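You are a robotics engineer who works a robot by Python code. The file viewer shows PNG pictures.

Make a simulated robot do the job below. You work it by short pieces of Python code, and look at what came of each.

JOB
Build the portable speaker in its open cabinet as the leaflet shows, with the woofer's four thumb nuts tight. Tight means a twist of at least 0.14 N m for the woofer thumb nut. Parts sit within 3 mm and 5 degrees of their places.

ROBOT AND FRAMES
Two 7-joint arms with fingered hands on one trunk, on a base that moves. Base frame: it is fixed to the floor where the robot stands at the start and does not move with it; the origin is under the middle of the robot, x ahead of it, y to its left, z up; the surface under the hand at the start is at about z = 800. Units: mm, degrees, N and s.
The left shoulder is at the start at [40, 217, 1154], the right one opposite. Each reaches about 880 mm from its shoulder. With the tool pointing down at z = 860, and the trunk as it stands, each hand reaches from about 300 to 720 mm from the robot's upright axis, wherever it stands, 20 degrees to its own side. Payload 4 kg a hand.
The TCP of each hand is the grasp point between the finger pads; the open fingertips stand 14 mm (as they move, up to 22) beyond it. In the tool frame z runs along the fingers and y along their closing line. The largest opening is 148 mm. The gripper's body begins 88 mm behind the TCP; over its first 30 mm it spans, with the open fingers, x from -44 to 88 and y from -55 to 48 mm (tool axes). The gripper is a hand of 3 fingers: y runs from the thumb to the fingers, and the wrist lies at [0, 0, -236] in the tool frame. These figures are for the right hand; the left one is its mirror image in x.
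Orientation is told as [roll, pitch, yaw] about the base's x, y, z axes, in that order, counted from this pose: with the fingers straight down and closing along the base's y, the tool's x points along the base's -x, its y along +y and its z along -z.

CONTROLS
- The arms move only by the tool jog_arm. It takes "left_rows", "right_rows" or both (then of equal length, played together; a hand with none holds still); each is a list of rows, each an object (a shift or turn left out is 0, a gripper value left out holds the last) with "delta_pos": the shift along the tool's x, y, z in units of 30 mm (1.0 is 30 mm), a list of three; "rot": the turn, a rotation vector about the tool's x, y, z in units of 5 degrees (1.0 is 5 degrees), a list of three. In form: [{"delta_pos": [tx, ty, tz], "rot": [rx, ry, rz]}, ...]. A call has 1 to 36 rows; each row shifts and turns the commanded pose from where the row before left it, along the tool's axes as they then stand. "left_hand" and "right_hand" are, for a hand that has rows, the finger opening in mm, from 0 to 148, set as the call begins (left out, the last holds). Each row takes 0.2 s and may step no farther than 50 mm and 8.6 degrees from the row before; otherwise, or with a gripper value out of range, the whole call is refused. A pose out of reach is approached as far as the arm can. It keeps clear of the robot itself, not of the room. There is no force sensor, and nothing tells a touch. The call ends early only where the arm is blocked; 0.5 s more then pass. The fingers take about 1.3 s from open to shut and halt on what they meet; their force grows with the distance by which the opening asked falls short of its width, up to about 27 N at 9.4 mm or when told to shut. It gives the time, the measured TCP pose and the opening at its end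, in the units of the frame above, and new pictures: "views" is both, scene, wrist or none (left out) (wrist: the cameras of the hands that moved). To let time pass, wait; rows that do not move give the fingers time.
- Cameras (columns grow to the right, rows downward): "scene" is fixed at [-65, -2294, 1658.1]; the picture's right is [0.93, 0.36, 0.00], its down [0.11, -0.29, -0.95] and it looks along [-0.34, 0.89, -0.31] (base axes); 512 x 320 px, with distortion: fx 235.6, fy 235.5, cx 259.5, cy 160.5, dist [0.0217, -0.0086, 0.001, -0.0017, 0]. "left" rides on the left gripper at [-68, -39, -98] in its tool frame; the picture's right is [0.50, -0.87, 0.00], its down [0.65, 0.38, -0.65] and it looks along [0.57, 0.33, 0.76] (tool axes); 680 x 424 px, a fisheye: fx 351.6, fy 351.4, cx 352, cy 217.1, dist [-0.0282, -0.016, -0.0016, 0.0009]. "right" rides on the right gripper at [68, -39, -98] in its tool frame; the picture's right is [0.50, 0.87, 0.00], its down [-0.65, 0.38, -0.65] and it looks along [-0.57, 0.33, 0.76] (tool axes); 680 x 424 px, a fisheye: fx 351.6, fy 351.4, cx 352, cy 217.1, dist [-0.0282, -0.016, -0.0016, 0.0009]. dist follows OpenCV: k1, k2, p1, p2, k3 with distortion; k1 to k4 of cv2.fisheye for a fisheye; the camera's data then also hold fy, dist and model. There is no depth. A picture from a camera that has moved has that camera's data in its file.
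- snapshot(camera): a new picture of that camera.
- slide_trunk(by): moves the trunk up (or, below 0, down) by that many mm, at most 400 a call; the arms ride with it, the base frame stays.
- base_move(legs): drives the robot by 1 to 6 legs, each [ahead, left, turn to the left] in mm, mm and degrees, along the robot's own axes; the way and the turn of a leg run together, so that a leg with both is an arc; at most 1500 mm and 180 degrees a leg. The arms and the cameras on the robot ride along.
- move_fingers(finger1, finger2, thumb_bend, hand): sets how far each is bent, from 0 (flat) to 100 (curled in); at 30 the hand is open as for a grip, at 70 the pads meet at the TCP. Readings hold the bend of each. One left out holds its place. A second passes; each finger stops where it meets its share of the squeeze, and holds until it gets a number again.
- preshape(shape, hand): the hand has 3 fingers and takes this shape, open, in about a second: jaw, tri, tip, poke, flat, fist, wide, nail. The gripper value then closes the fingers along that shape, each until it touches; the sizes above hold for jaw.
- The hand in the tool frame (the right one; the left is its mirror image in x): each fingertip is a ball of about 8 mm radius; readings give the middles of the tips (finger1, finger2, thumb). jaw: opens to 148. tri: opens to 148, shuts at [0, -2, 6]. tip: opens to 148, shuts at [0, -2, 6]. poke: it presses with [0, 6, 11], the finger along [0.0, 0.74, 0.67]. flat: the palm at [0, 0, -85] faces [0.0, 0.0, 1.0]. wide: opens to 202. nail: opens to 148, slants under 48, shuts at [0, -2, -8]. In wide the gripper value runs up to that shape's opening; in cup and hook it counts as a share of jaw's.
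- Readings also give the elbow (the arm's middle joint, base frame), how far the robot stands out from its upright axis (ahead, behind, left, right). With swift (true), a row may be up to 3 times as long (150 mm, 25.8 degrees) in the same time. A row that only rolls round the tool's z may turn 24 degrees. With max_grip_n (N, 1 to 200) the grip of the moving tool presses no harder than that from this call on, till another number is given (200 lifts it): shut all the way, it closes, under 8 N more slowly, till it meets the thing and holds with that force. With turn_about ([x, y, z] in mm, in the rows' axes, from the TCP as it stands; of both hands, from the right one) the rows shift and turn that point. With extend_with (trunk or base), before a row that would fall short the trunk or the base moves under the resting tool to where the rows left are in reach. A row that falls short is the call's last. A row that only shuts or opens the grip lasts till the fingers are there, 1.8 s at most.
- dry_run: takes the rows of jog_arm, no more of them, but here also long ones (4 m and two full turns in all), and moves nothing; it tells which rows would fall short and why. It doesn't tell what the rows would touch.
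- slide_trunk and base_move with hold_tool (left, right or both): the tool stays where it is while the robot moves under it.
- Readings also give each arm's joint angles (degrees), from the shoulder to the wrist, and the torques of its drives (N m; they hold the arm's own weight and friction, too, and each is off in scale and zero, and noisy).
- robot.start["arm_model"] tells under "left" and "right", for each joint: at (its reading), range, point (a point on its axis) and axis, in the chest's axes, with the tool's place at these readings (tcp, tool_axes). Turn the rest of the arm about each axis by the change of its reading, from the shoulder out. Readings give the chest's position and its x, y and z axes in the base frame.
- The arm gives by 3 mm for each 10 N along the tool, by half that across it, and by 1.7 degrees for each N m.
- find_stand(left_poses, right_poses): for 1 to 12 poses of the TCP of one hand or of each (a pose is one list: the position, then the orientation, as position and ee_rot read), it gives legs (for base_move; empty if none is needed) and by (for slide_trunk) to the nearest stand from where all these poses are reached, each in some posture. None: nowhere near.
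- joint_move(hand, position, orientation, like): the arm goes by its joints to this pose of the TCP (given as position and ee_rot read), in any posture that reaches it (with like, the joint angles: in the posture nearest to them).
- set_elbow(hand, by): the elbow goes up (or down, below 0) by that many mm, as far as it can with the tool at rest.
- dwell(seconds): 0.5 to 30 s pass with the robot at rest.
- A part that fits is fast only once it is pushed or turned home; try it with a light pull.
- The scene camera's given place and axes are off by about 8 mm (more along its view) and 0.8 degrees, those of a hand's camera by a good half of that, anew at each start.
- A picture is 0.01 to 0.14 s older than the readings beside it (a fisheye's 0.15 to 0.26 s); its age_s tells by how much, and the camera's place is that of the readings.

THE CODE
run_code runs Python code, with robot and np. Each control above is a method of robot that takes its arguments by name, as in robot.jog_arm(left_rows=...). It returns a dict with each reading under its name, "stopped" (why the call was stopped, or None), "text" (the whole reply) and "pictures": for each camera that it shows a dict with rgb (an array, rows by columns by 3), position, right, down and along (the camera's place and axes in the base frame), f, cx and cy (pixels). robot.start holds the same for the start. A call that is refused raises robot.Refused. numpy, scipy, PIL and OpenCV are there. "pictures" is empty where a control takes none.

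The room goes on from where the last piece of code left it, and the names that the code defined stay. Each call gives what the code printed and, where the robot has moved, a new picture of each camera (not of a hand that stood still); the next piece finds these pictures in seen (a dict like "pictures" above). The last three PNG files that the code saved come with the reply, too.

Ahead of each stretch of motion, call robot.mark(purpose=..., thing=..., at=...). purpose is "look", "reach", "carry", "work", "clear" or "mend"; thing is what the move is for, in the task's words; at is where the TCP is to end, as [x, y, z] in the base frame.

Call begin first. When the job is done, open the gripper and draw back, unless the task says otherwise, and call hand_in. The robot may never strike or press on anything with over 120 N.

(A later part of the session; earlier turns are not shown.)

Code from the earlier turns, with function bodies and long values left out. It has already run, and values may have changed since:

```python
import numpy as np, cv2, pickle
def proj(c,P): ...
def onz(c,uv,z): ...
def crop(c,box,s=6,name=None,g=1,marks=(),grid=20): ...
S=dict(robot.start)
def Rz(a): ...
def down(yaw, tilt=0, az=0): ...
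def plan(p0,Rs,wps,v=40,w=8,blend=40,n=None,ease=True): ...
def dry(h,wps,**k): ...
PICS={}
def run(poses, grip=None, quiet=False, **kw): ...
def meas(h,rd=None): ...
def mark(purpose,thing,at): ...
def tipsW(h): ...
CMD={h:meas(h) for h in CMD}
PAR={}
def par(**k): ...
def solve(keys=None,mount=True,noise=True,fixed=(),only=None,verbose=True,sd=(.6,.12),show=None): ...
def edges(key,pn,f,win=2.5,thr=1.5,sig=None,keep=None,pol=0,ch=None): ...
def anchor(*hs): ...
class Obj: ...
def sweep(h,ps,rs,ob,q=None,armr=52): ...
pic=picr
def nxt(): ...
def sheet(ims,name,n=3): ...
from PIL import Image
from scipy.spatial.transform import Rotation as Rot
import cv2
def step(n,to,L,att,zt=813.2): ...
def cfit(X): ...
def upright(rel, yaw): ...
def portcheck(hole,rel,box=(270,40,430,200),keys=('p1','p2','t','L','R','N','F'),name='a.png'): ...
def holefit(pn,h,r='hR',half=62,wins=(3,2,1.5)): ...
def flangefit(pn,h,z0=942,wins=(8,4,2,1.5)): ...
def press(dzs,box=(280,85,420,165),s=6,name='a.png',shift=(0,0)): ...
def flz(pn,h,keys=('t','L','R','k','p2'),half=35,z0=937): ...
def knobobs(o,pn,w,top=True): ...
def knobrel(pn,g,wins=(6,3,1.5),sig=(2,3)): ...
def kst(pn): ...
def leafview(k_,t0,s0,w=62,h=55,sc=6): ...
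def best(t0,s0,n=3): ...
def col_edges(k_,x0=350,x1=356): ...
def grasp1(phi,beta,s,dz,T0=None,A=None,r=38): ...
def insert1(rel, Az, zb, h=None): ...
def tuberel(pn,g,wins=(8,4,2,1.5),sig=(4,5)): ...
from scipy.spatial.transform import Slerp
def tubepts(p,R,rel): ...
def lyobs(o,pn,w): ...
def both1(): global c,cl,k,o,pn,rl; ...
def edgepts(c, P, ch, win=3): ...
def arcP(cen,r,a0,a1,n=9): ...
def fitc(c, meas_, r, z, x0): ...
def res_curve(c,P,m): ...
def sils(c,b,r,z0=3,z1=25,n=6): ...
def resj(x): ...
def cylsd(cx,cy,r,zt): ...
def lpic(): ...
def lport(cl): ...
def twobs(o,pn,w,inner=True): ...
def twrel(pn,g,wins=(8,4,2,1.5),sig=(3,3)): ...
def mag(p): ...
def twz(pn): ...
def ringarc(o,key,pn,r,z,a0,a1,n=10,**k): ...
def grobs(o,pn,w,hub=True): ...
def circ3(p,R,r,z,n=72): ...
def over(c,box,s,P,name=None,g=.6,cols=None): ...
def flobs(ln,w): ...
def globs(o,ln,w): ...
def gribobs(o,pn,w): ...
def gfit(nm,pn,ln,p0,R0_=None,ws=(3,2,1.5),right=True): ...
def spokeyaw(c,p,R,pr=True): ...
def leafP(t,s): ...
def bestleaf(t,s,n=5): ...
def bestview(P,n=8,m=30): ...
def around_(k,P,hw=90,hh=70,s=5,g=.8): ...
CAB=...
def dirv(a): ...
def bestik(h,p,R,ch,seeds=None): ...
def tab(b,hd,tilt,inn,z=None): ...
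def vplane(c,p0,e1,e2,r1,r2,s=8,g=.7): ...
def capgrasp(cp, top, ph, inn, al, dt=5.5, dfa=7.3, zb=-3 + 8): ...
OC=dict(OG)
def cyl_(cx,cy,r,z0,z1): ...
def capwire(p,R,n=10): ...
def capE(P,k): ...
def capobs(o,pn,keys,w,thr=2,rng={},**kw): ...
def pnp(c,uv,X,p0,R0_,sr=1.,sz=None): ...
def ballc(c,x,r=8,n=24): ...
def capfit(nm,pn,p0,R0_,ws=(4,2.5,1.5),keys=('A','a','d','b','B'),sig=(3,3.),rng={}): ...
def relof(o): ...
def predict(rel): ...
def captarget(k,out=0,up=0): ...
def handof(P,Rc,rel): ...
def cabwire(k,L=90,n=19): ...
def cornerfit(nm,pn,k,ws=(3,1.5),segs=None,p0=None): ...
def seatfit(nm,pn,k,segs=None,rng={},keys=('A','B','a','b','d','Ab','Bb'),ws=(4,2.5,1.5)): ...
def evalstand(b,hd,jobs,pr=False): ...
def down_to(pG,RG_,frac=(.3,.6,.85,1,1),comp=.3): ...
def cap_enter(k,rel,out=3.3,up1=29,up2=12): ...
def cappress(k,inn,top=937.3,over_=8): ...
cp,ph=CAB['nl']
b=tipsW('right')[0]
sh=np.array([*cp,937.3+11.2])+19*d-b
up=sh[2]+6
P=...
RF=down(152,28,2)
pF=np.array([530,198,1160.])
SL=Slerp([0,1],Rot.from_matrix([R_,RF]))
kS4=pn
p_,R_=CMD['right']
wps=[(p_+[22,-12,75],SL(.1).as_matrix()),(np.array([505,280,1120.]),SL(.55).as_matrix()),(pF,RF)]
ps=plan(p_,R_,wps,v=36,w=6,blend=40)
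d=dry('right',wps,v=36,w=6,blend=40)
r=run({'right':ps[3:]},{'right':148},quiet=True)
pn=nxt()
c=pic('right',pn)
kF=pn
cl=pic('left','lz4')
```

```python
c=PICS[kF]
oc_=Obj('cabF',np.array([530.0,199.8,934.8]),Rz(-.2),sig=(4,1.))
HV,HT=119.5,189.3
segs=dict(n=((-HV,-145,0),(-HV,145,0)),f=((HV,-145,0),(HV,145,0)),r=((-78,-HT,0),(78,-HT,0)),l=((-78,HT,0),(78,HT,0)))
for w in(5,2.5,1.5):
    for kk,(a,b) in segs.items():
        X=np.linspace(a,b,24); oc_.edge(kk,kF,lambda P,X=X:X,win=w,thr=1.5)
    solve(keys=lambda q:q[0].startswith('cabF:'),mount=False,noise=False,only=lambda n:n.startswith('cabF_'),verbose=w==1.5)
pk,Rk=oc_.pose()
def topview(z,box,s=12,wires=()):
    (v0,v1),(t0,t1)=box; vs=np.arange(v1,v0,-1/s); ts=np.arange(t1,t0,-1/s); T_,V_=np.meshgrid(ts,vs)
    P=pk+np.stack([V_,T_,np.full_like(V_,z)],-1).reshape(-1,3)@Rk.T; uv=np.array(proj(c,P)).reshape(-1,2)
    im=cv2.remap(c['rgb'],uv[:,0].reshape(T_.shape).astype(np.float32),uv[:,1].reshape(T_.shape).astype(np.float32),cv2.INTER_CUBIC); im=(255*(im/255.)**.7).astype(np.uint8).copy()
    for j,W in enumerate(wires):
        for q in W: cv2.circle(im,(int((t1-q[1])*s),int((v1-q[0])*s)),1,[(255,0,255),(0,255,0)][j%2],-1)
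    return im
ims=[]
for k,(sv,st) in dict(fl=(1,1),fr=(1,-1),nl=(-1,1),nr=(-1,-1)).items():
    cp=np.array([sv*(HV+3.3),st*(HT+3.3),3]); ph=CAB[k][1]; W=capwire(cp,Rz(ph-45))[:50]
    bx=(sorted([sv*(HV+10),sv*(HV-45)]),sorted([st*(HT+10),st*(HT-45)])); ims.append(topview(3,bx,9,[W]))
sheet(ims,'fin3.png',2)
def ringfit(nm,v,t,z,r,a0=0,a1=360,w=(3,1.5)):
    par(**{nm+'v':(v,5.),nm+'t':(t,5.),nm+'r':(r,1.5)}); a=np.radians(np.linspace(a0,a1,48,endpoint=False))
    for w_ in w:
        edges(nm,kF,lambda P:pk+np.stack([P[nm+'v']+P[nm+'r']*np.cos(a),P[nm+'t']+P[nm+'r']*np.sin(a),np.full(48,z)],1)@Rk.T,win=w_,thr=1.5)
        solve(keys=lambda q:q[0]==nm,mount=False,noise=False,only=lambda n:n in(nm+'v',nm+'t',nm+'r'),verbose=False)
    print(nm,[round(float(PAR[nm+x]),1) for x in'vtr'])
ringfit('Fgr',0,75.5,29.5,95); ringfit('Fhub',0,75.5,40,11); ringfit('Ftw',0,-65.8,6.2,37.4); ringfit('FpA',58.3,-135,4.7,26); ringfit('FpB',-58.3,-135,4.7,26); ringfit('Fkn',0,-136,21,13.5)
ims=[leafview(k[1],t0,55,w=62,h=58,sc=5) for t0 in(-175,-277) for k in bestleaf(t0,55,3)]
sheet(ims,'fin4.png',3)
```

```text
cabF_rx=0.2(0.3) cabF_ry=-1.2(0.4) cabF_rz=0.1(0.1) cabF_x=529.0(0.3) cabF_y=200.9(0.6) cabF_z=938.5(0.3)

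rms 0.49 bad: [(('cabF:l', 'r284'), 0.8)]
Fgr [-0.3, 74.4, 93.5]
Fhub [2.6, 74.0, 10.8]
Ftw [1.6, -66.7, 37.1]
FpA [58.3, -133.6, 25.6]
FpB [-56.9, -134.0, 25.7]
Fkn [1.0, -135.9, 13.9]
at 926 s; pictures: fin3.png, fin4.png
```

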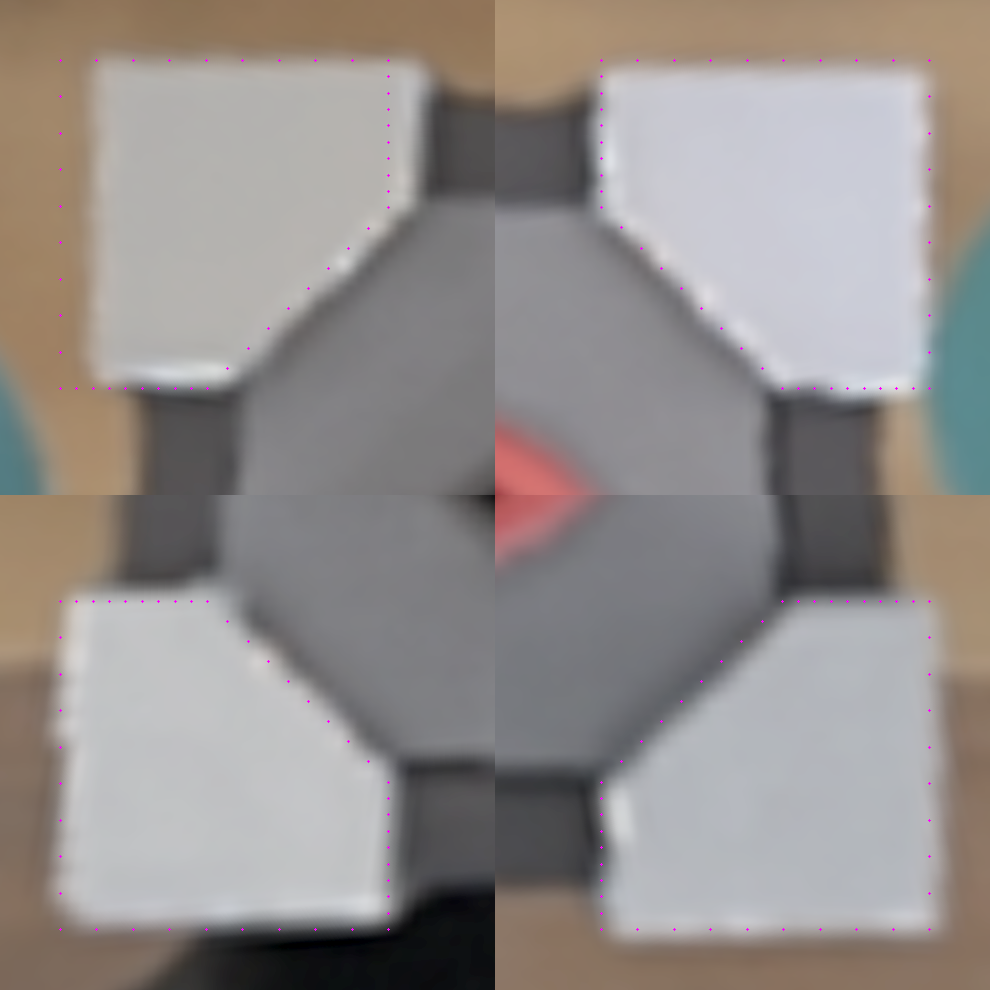

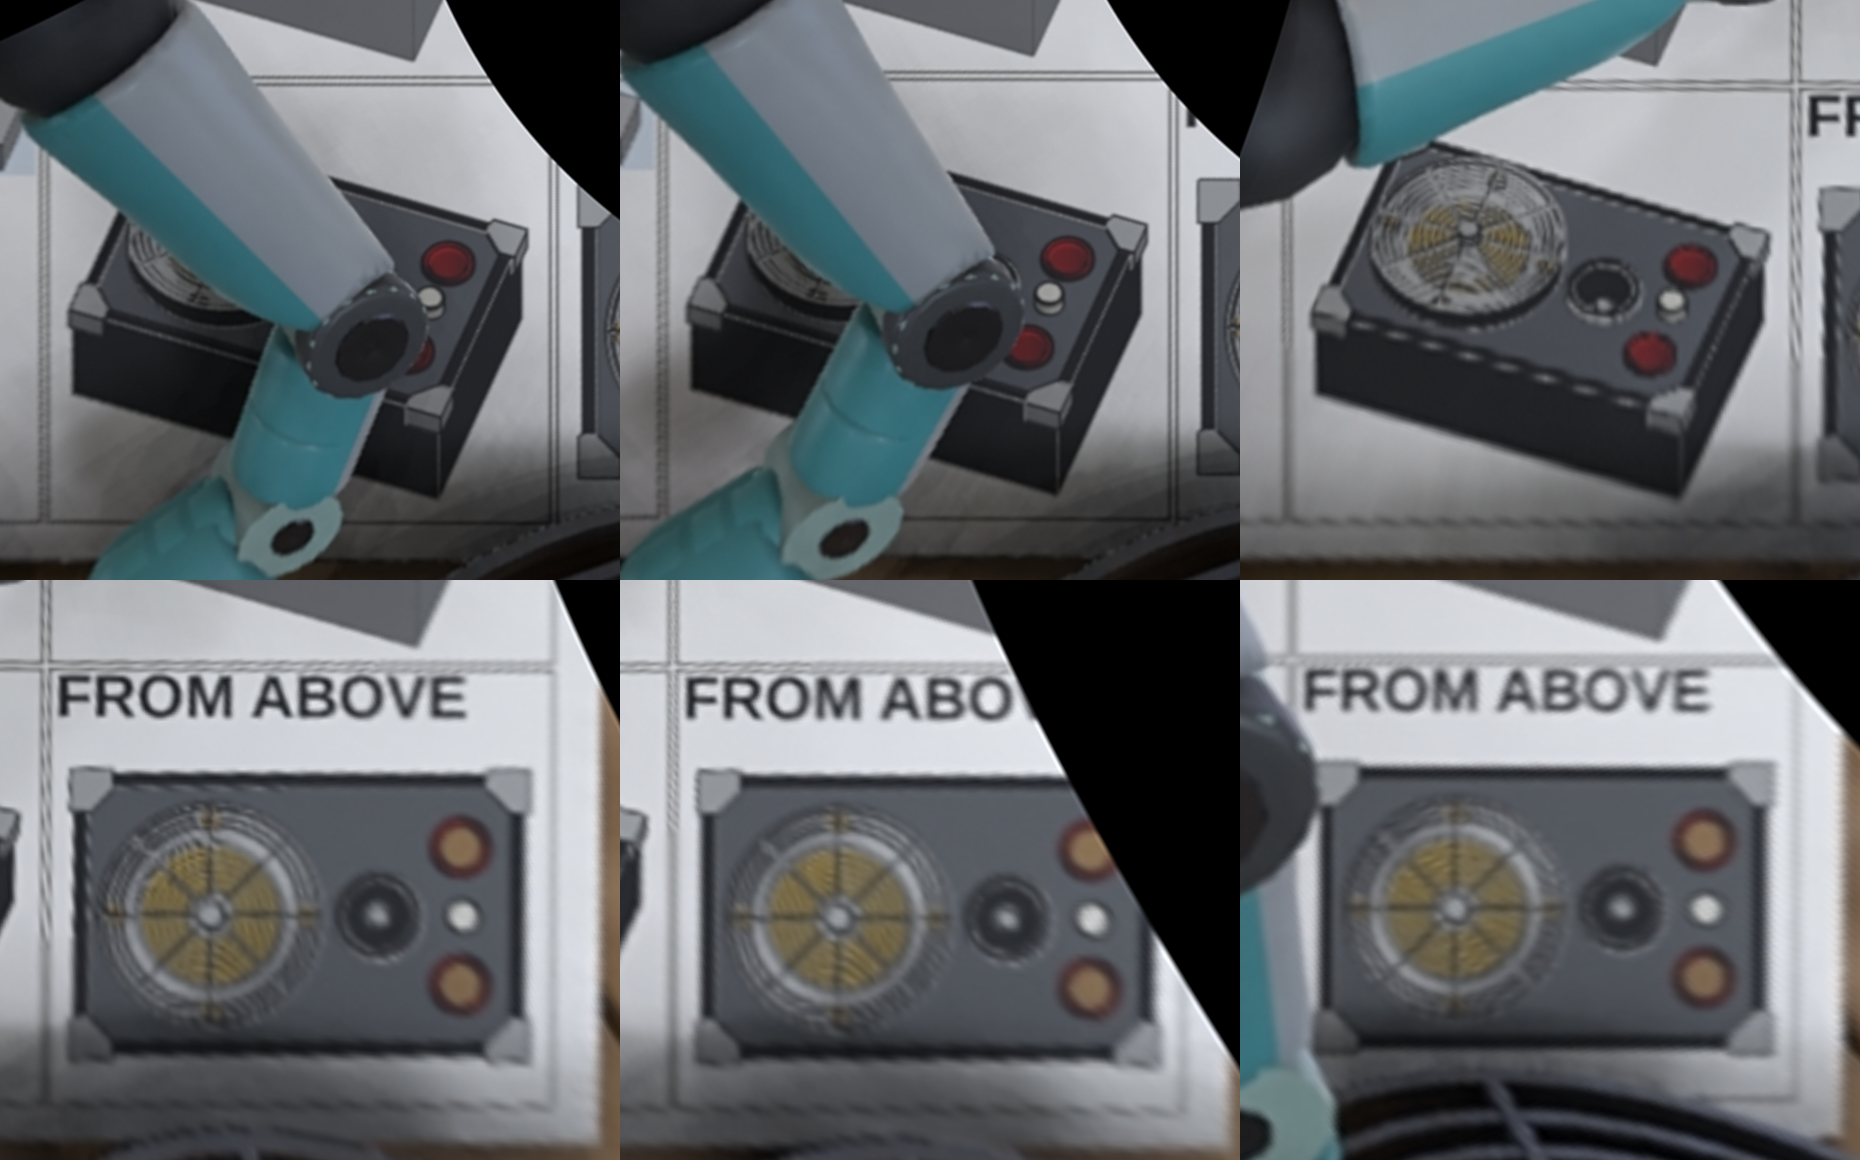

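```python
oc_=Obj('cabG',np.array([530.0,199.8,934.8]),Rz(-.2),sig=(3,.25))
HV,HT=119.3,189.1
segs=dict(n=((-HV,-145,0),(-HV,20,0)),f=((HV,-145,0),(HV,145,0)),r=((-78,-HT,0),(78,-HT,0)),l1=((50,HT,0),(80,HT,0)),l2=((-80,HT,0),(-50,HT,0)))
for w in(4,2.5,1.5):
    for kk,(a,b) in segs.items():
        X=np.linspace(a,b,16); oc_.edge(kk,kF,lambda P,X=X:X,win=w,thr=1.5)
    solve(keys=lambda q:q[0].startswith('cabG:'),mount=False,noise=False,only=lambda n:n.startswith('cabG_'),verbose=w==1.5)
pk,Rk=oc_.pose()
ringfit('Ggr',0,75.5,29.5,95); ringfit('Ghub',0,75.5,40,11); ringfit('Gtw',0,-65.8,6.2,37.4); ringfit('GpA',58.3,-135,4.7,26); ringfit('GpB',-58.3,-135,4.7,26); ringfit('Gkn',0,-136,21,13.5)
ims=[]
for k,(sv,st) in dict(fl=(1,1),fr=(1,-1),nl=(-1,1),nr=(-1,-1)).items():
    cp=np.array([sv*(HV+3.3),st*(HT+3.3),3]); ph=CAB[k][1]; W=capwire(cp,Rz(ph-45))[:50]
    # cabinet edges as they appear in the plates' plane
    E=np.vstack([np.linspace([sv*HV,st*HT,0],[sv*(HV-60),st*HT,0],20),np.linspace([sv*HV,st*HT,0],[sv*HV,st*(HT-60),0],20)]); cc=Rk.T@(c['position']-pk); E=cc+(E-cc)*(cc[2]-3)/cc[2]
    bx=(sorted([sv*(HV+10),sv*(HV-55)]),sorted([st*(HT+10),st*(HT-55)])); ims.append(topview(3,bx,8,[W,E]))
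sheet(ims,'fin5.png',2)
a=np.linspace(0,2*np.pi,72); G=np.stack([95*np.cos(a),75+95*np.sin(a)],1); SP=np.array([[r_*np.cos(k*np.pi/4),75+r_*np.sin(k*np.pi/4)] for k in range(8) for r_ in(20,40,60,80)])
Image.fromarray(topview(29.5,((-105,105),(-30,180)),5,[G,SP])).save('fin6.png')
c3=PICS[kS4]; print('nl close-up: cabinet left t',onz(c3,[364.5,35],934.8)[1].round(1),onz(c3,[352.3,88],934.8)[1].round(1),'cap left t',onz(c3,[343,96],937.8)[1].round(1),'cap near v',onz(c3,[360,183.3],937.8)[0].round(1))
```

```text
cabG_rx=-0.0(0.2) cabG_ry=0.0(0.2) cabG_rz=-0.0(0.1) cabG_x=529.9(0.2) cabG_y=200.0(0.4) cabG_z=937.1(0.3)

rms 0.18 bad: []
Ggr [-0.7, 75.0, 92.9]
Ghub [0.8, 74.9, 11.0]
Gtw [1.0, -65.9, 37.4]
GpA [58.0, -133.3, 25.8]
GpB [-57.3, -133.1, 25.6]
Gkn [0.0, -135.5, 13.9]
nl close-up: cabinet left t 389.2 388.9 cap left t 392.9 cap near v 403.9
at 926 s; pictures: fin5.png, fin6.png
```

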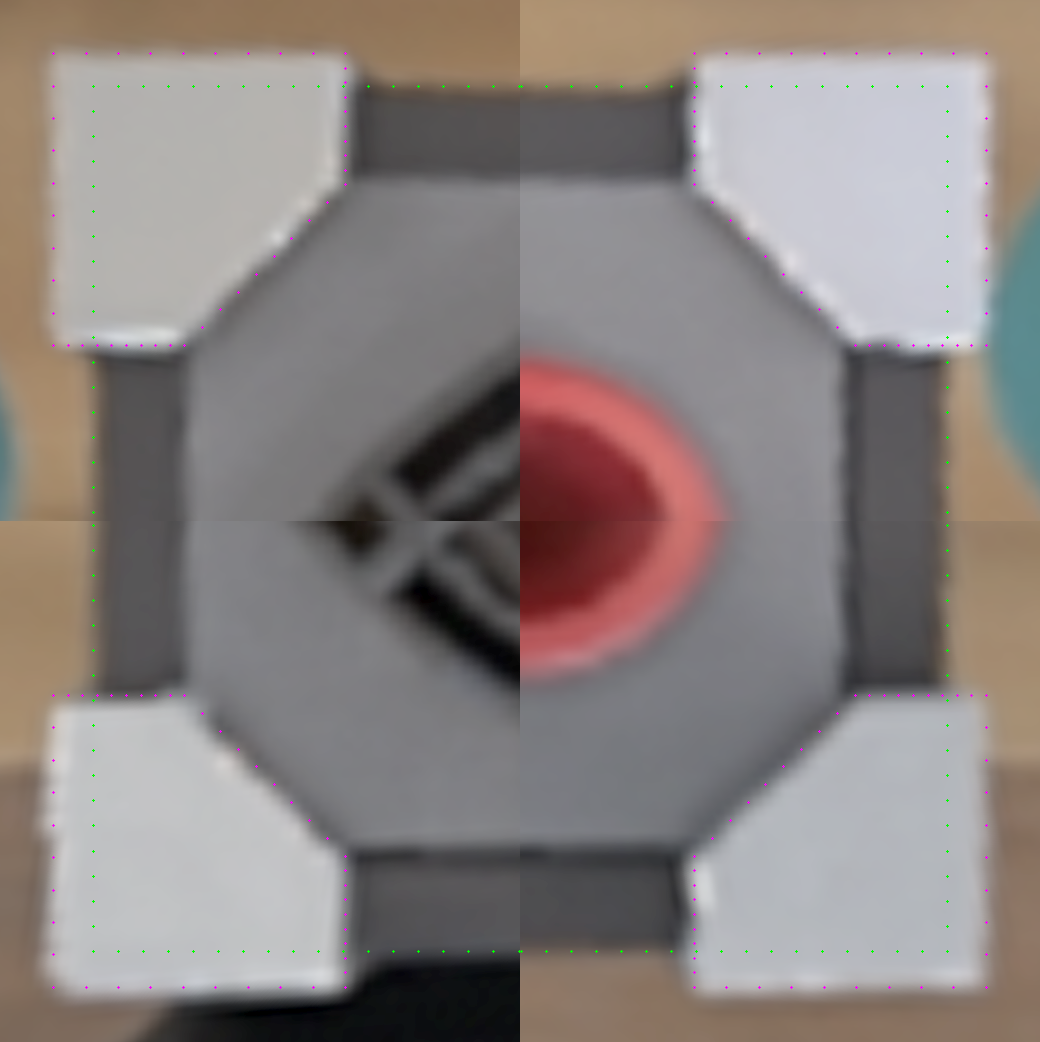

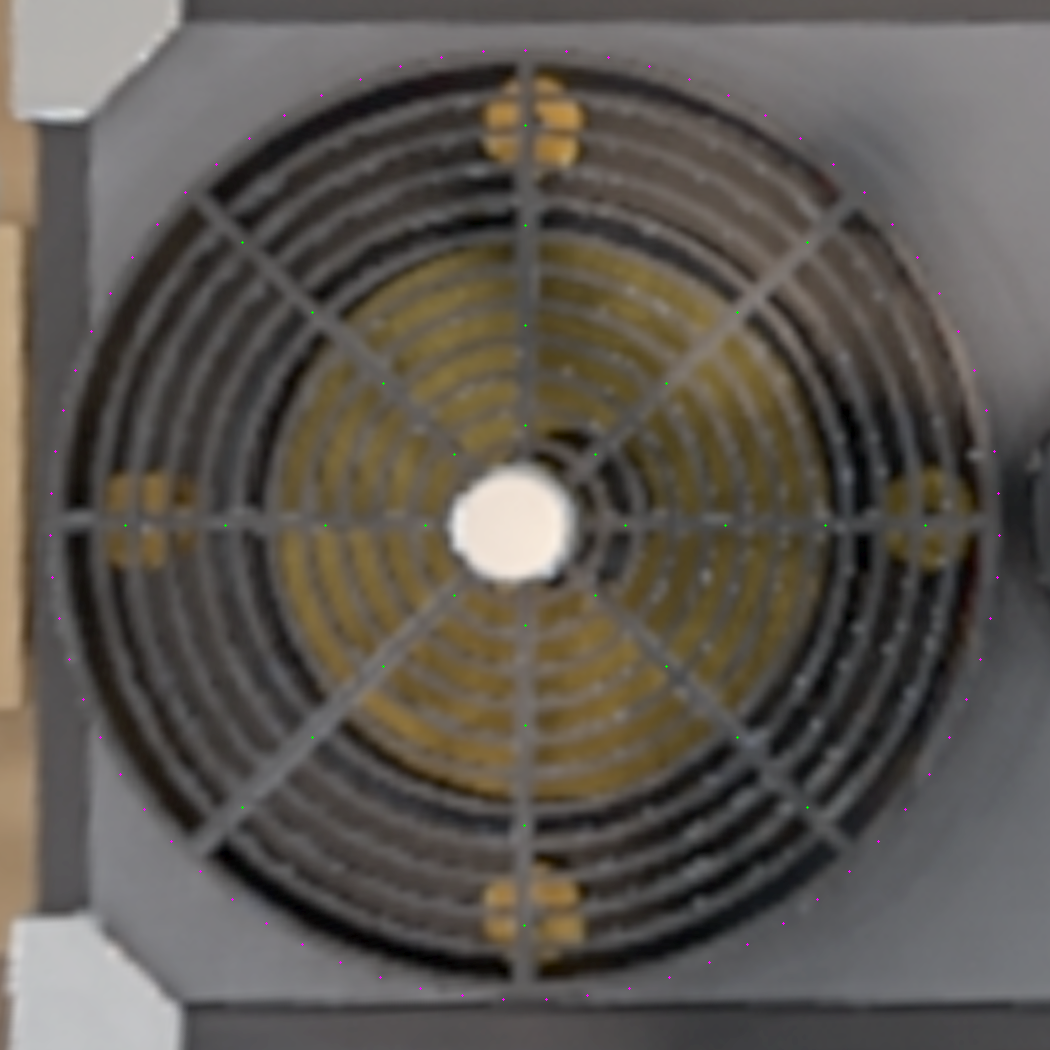

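Request:
hand_in()

```text
Handed in.
```

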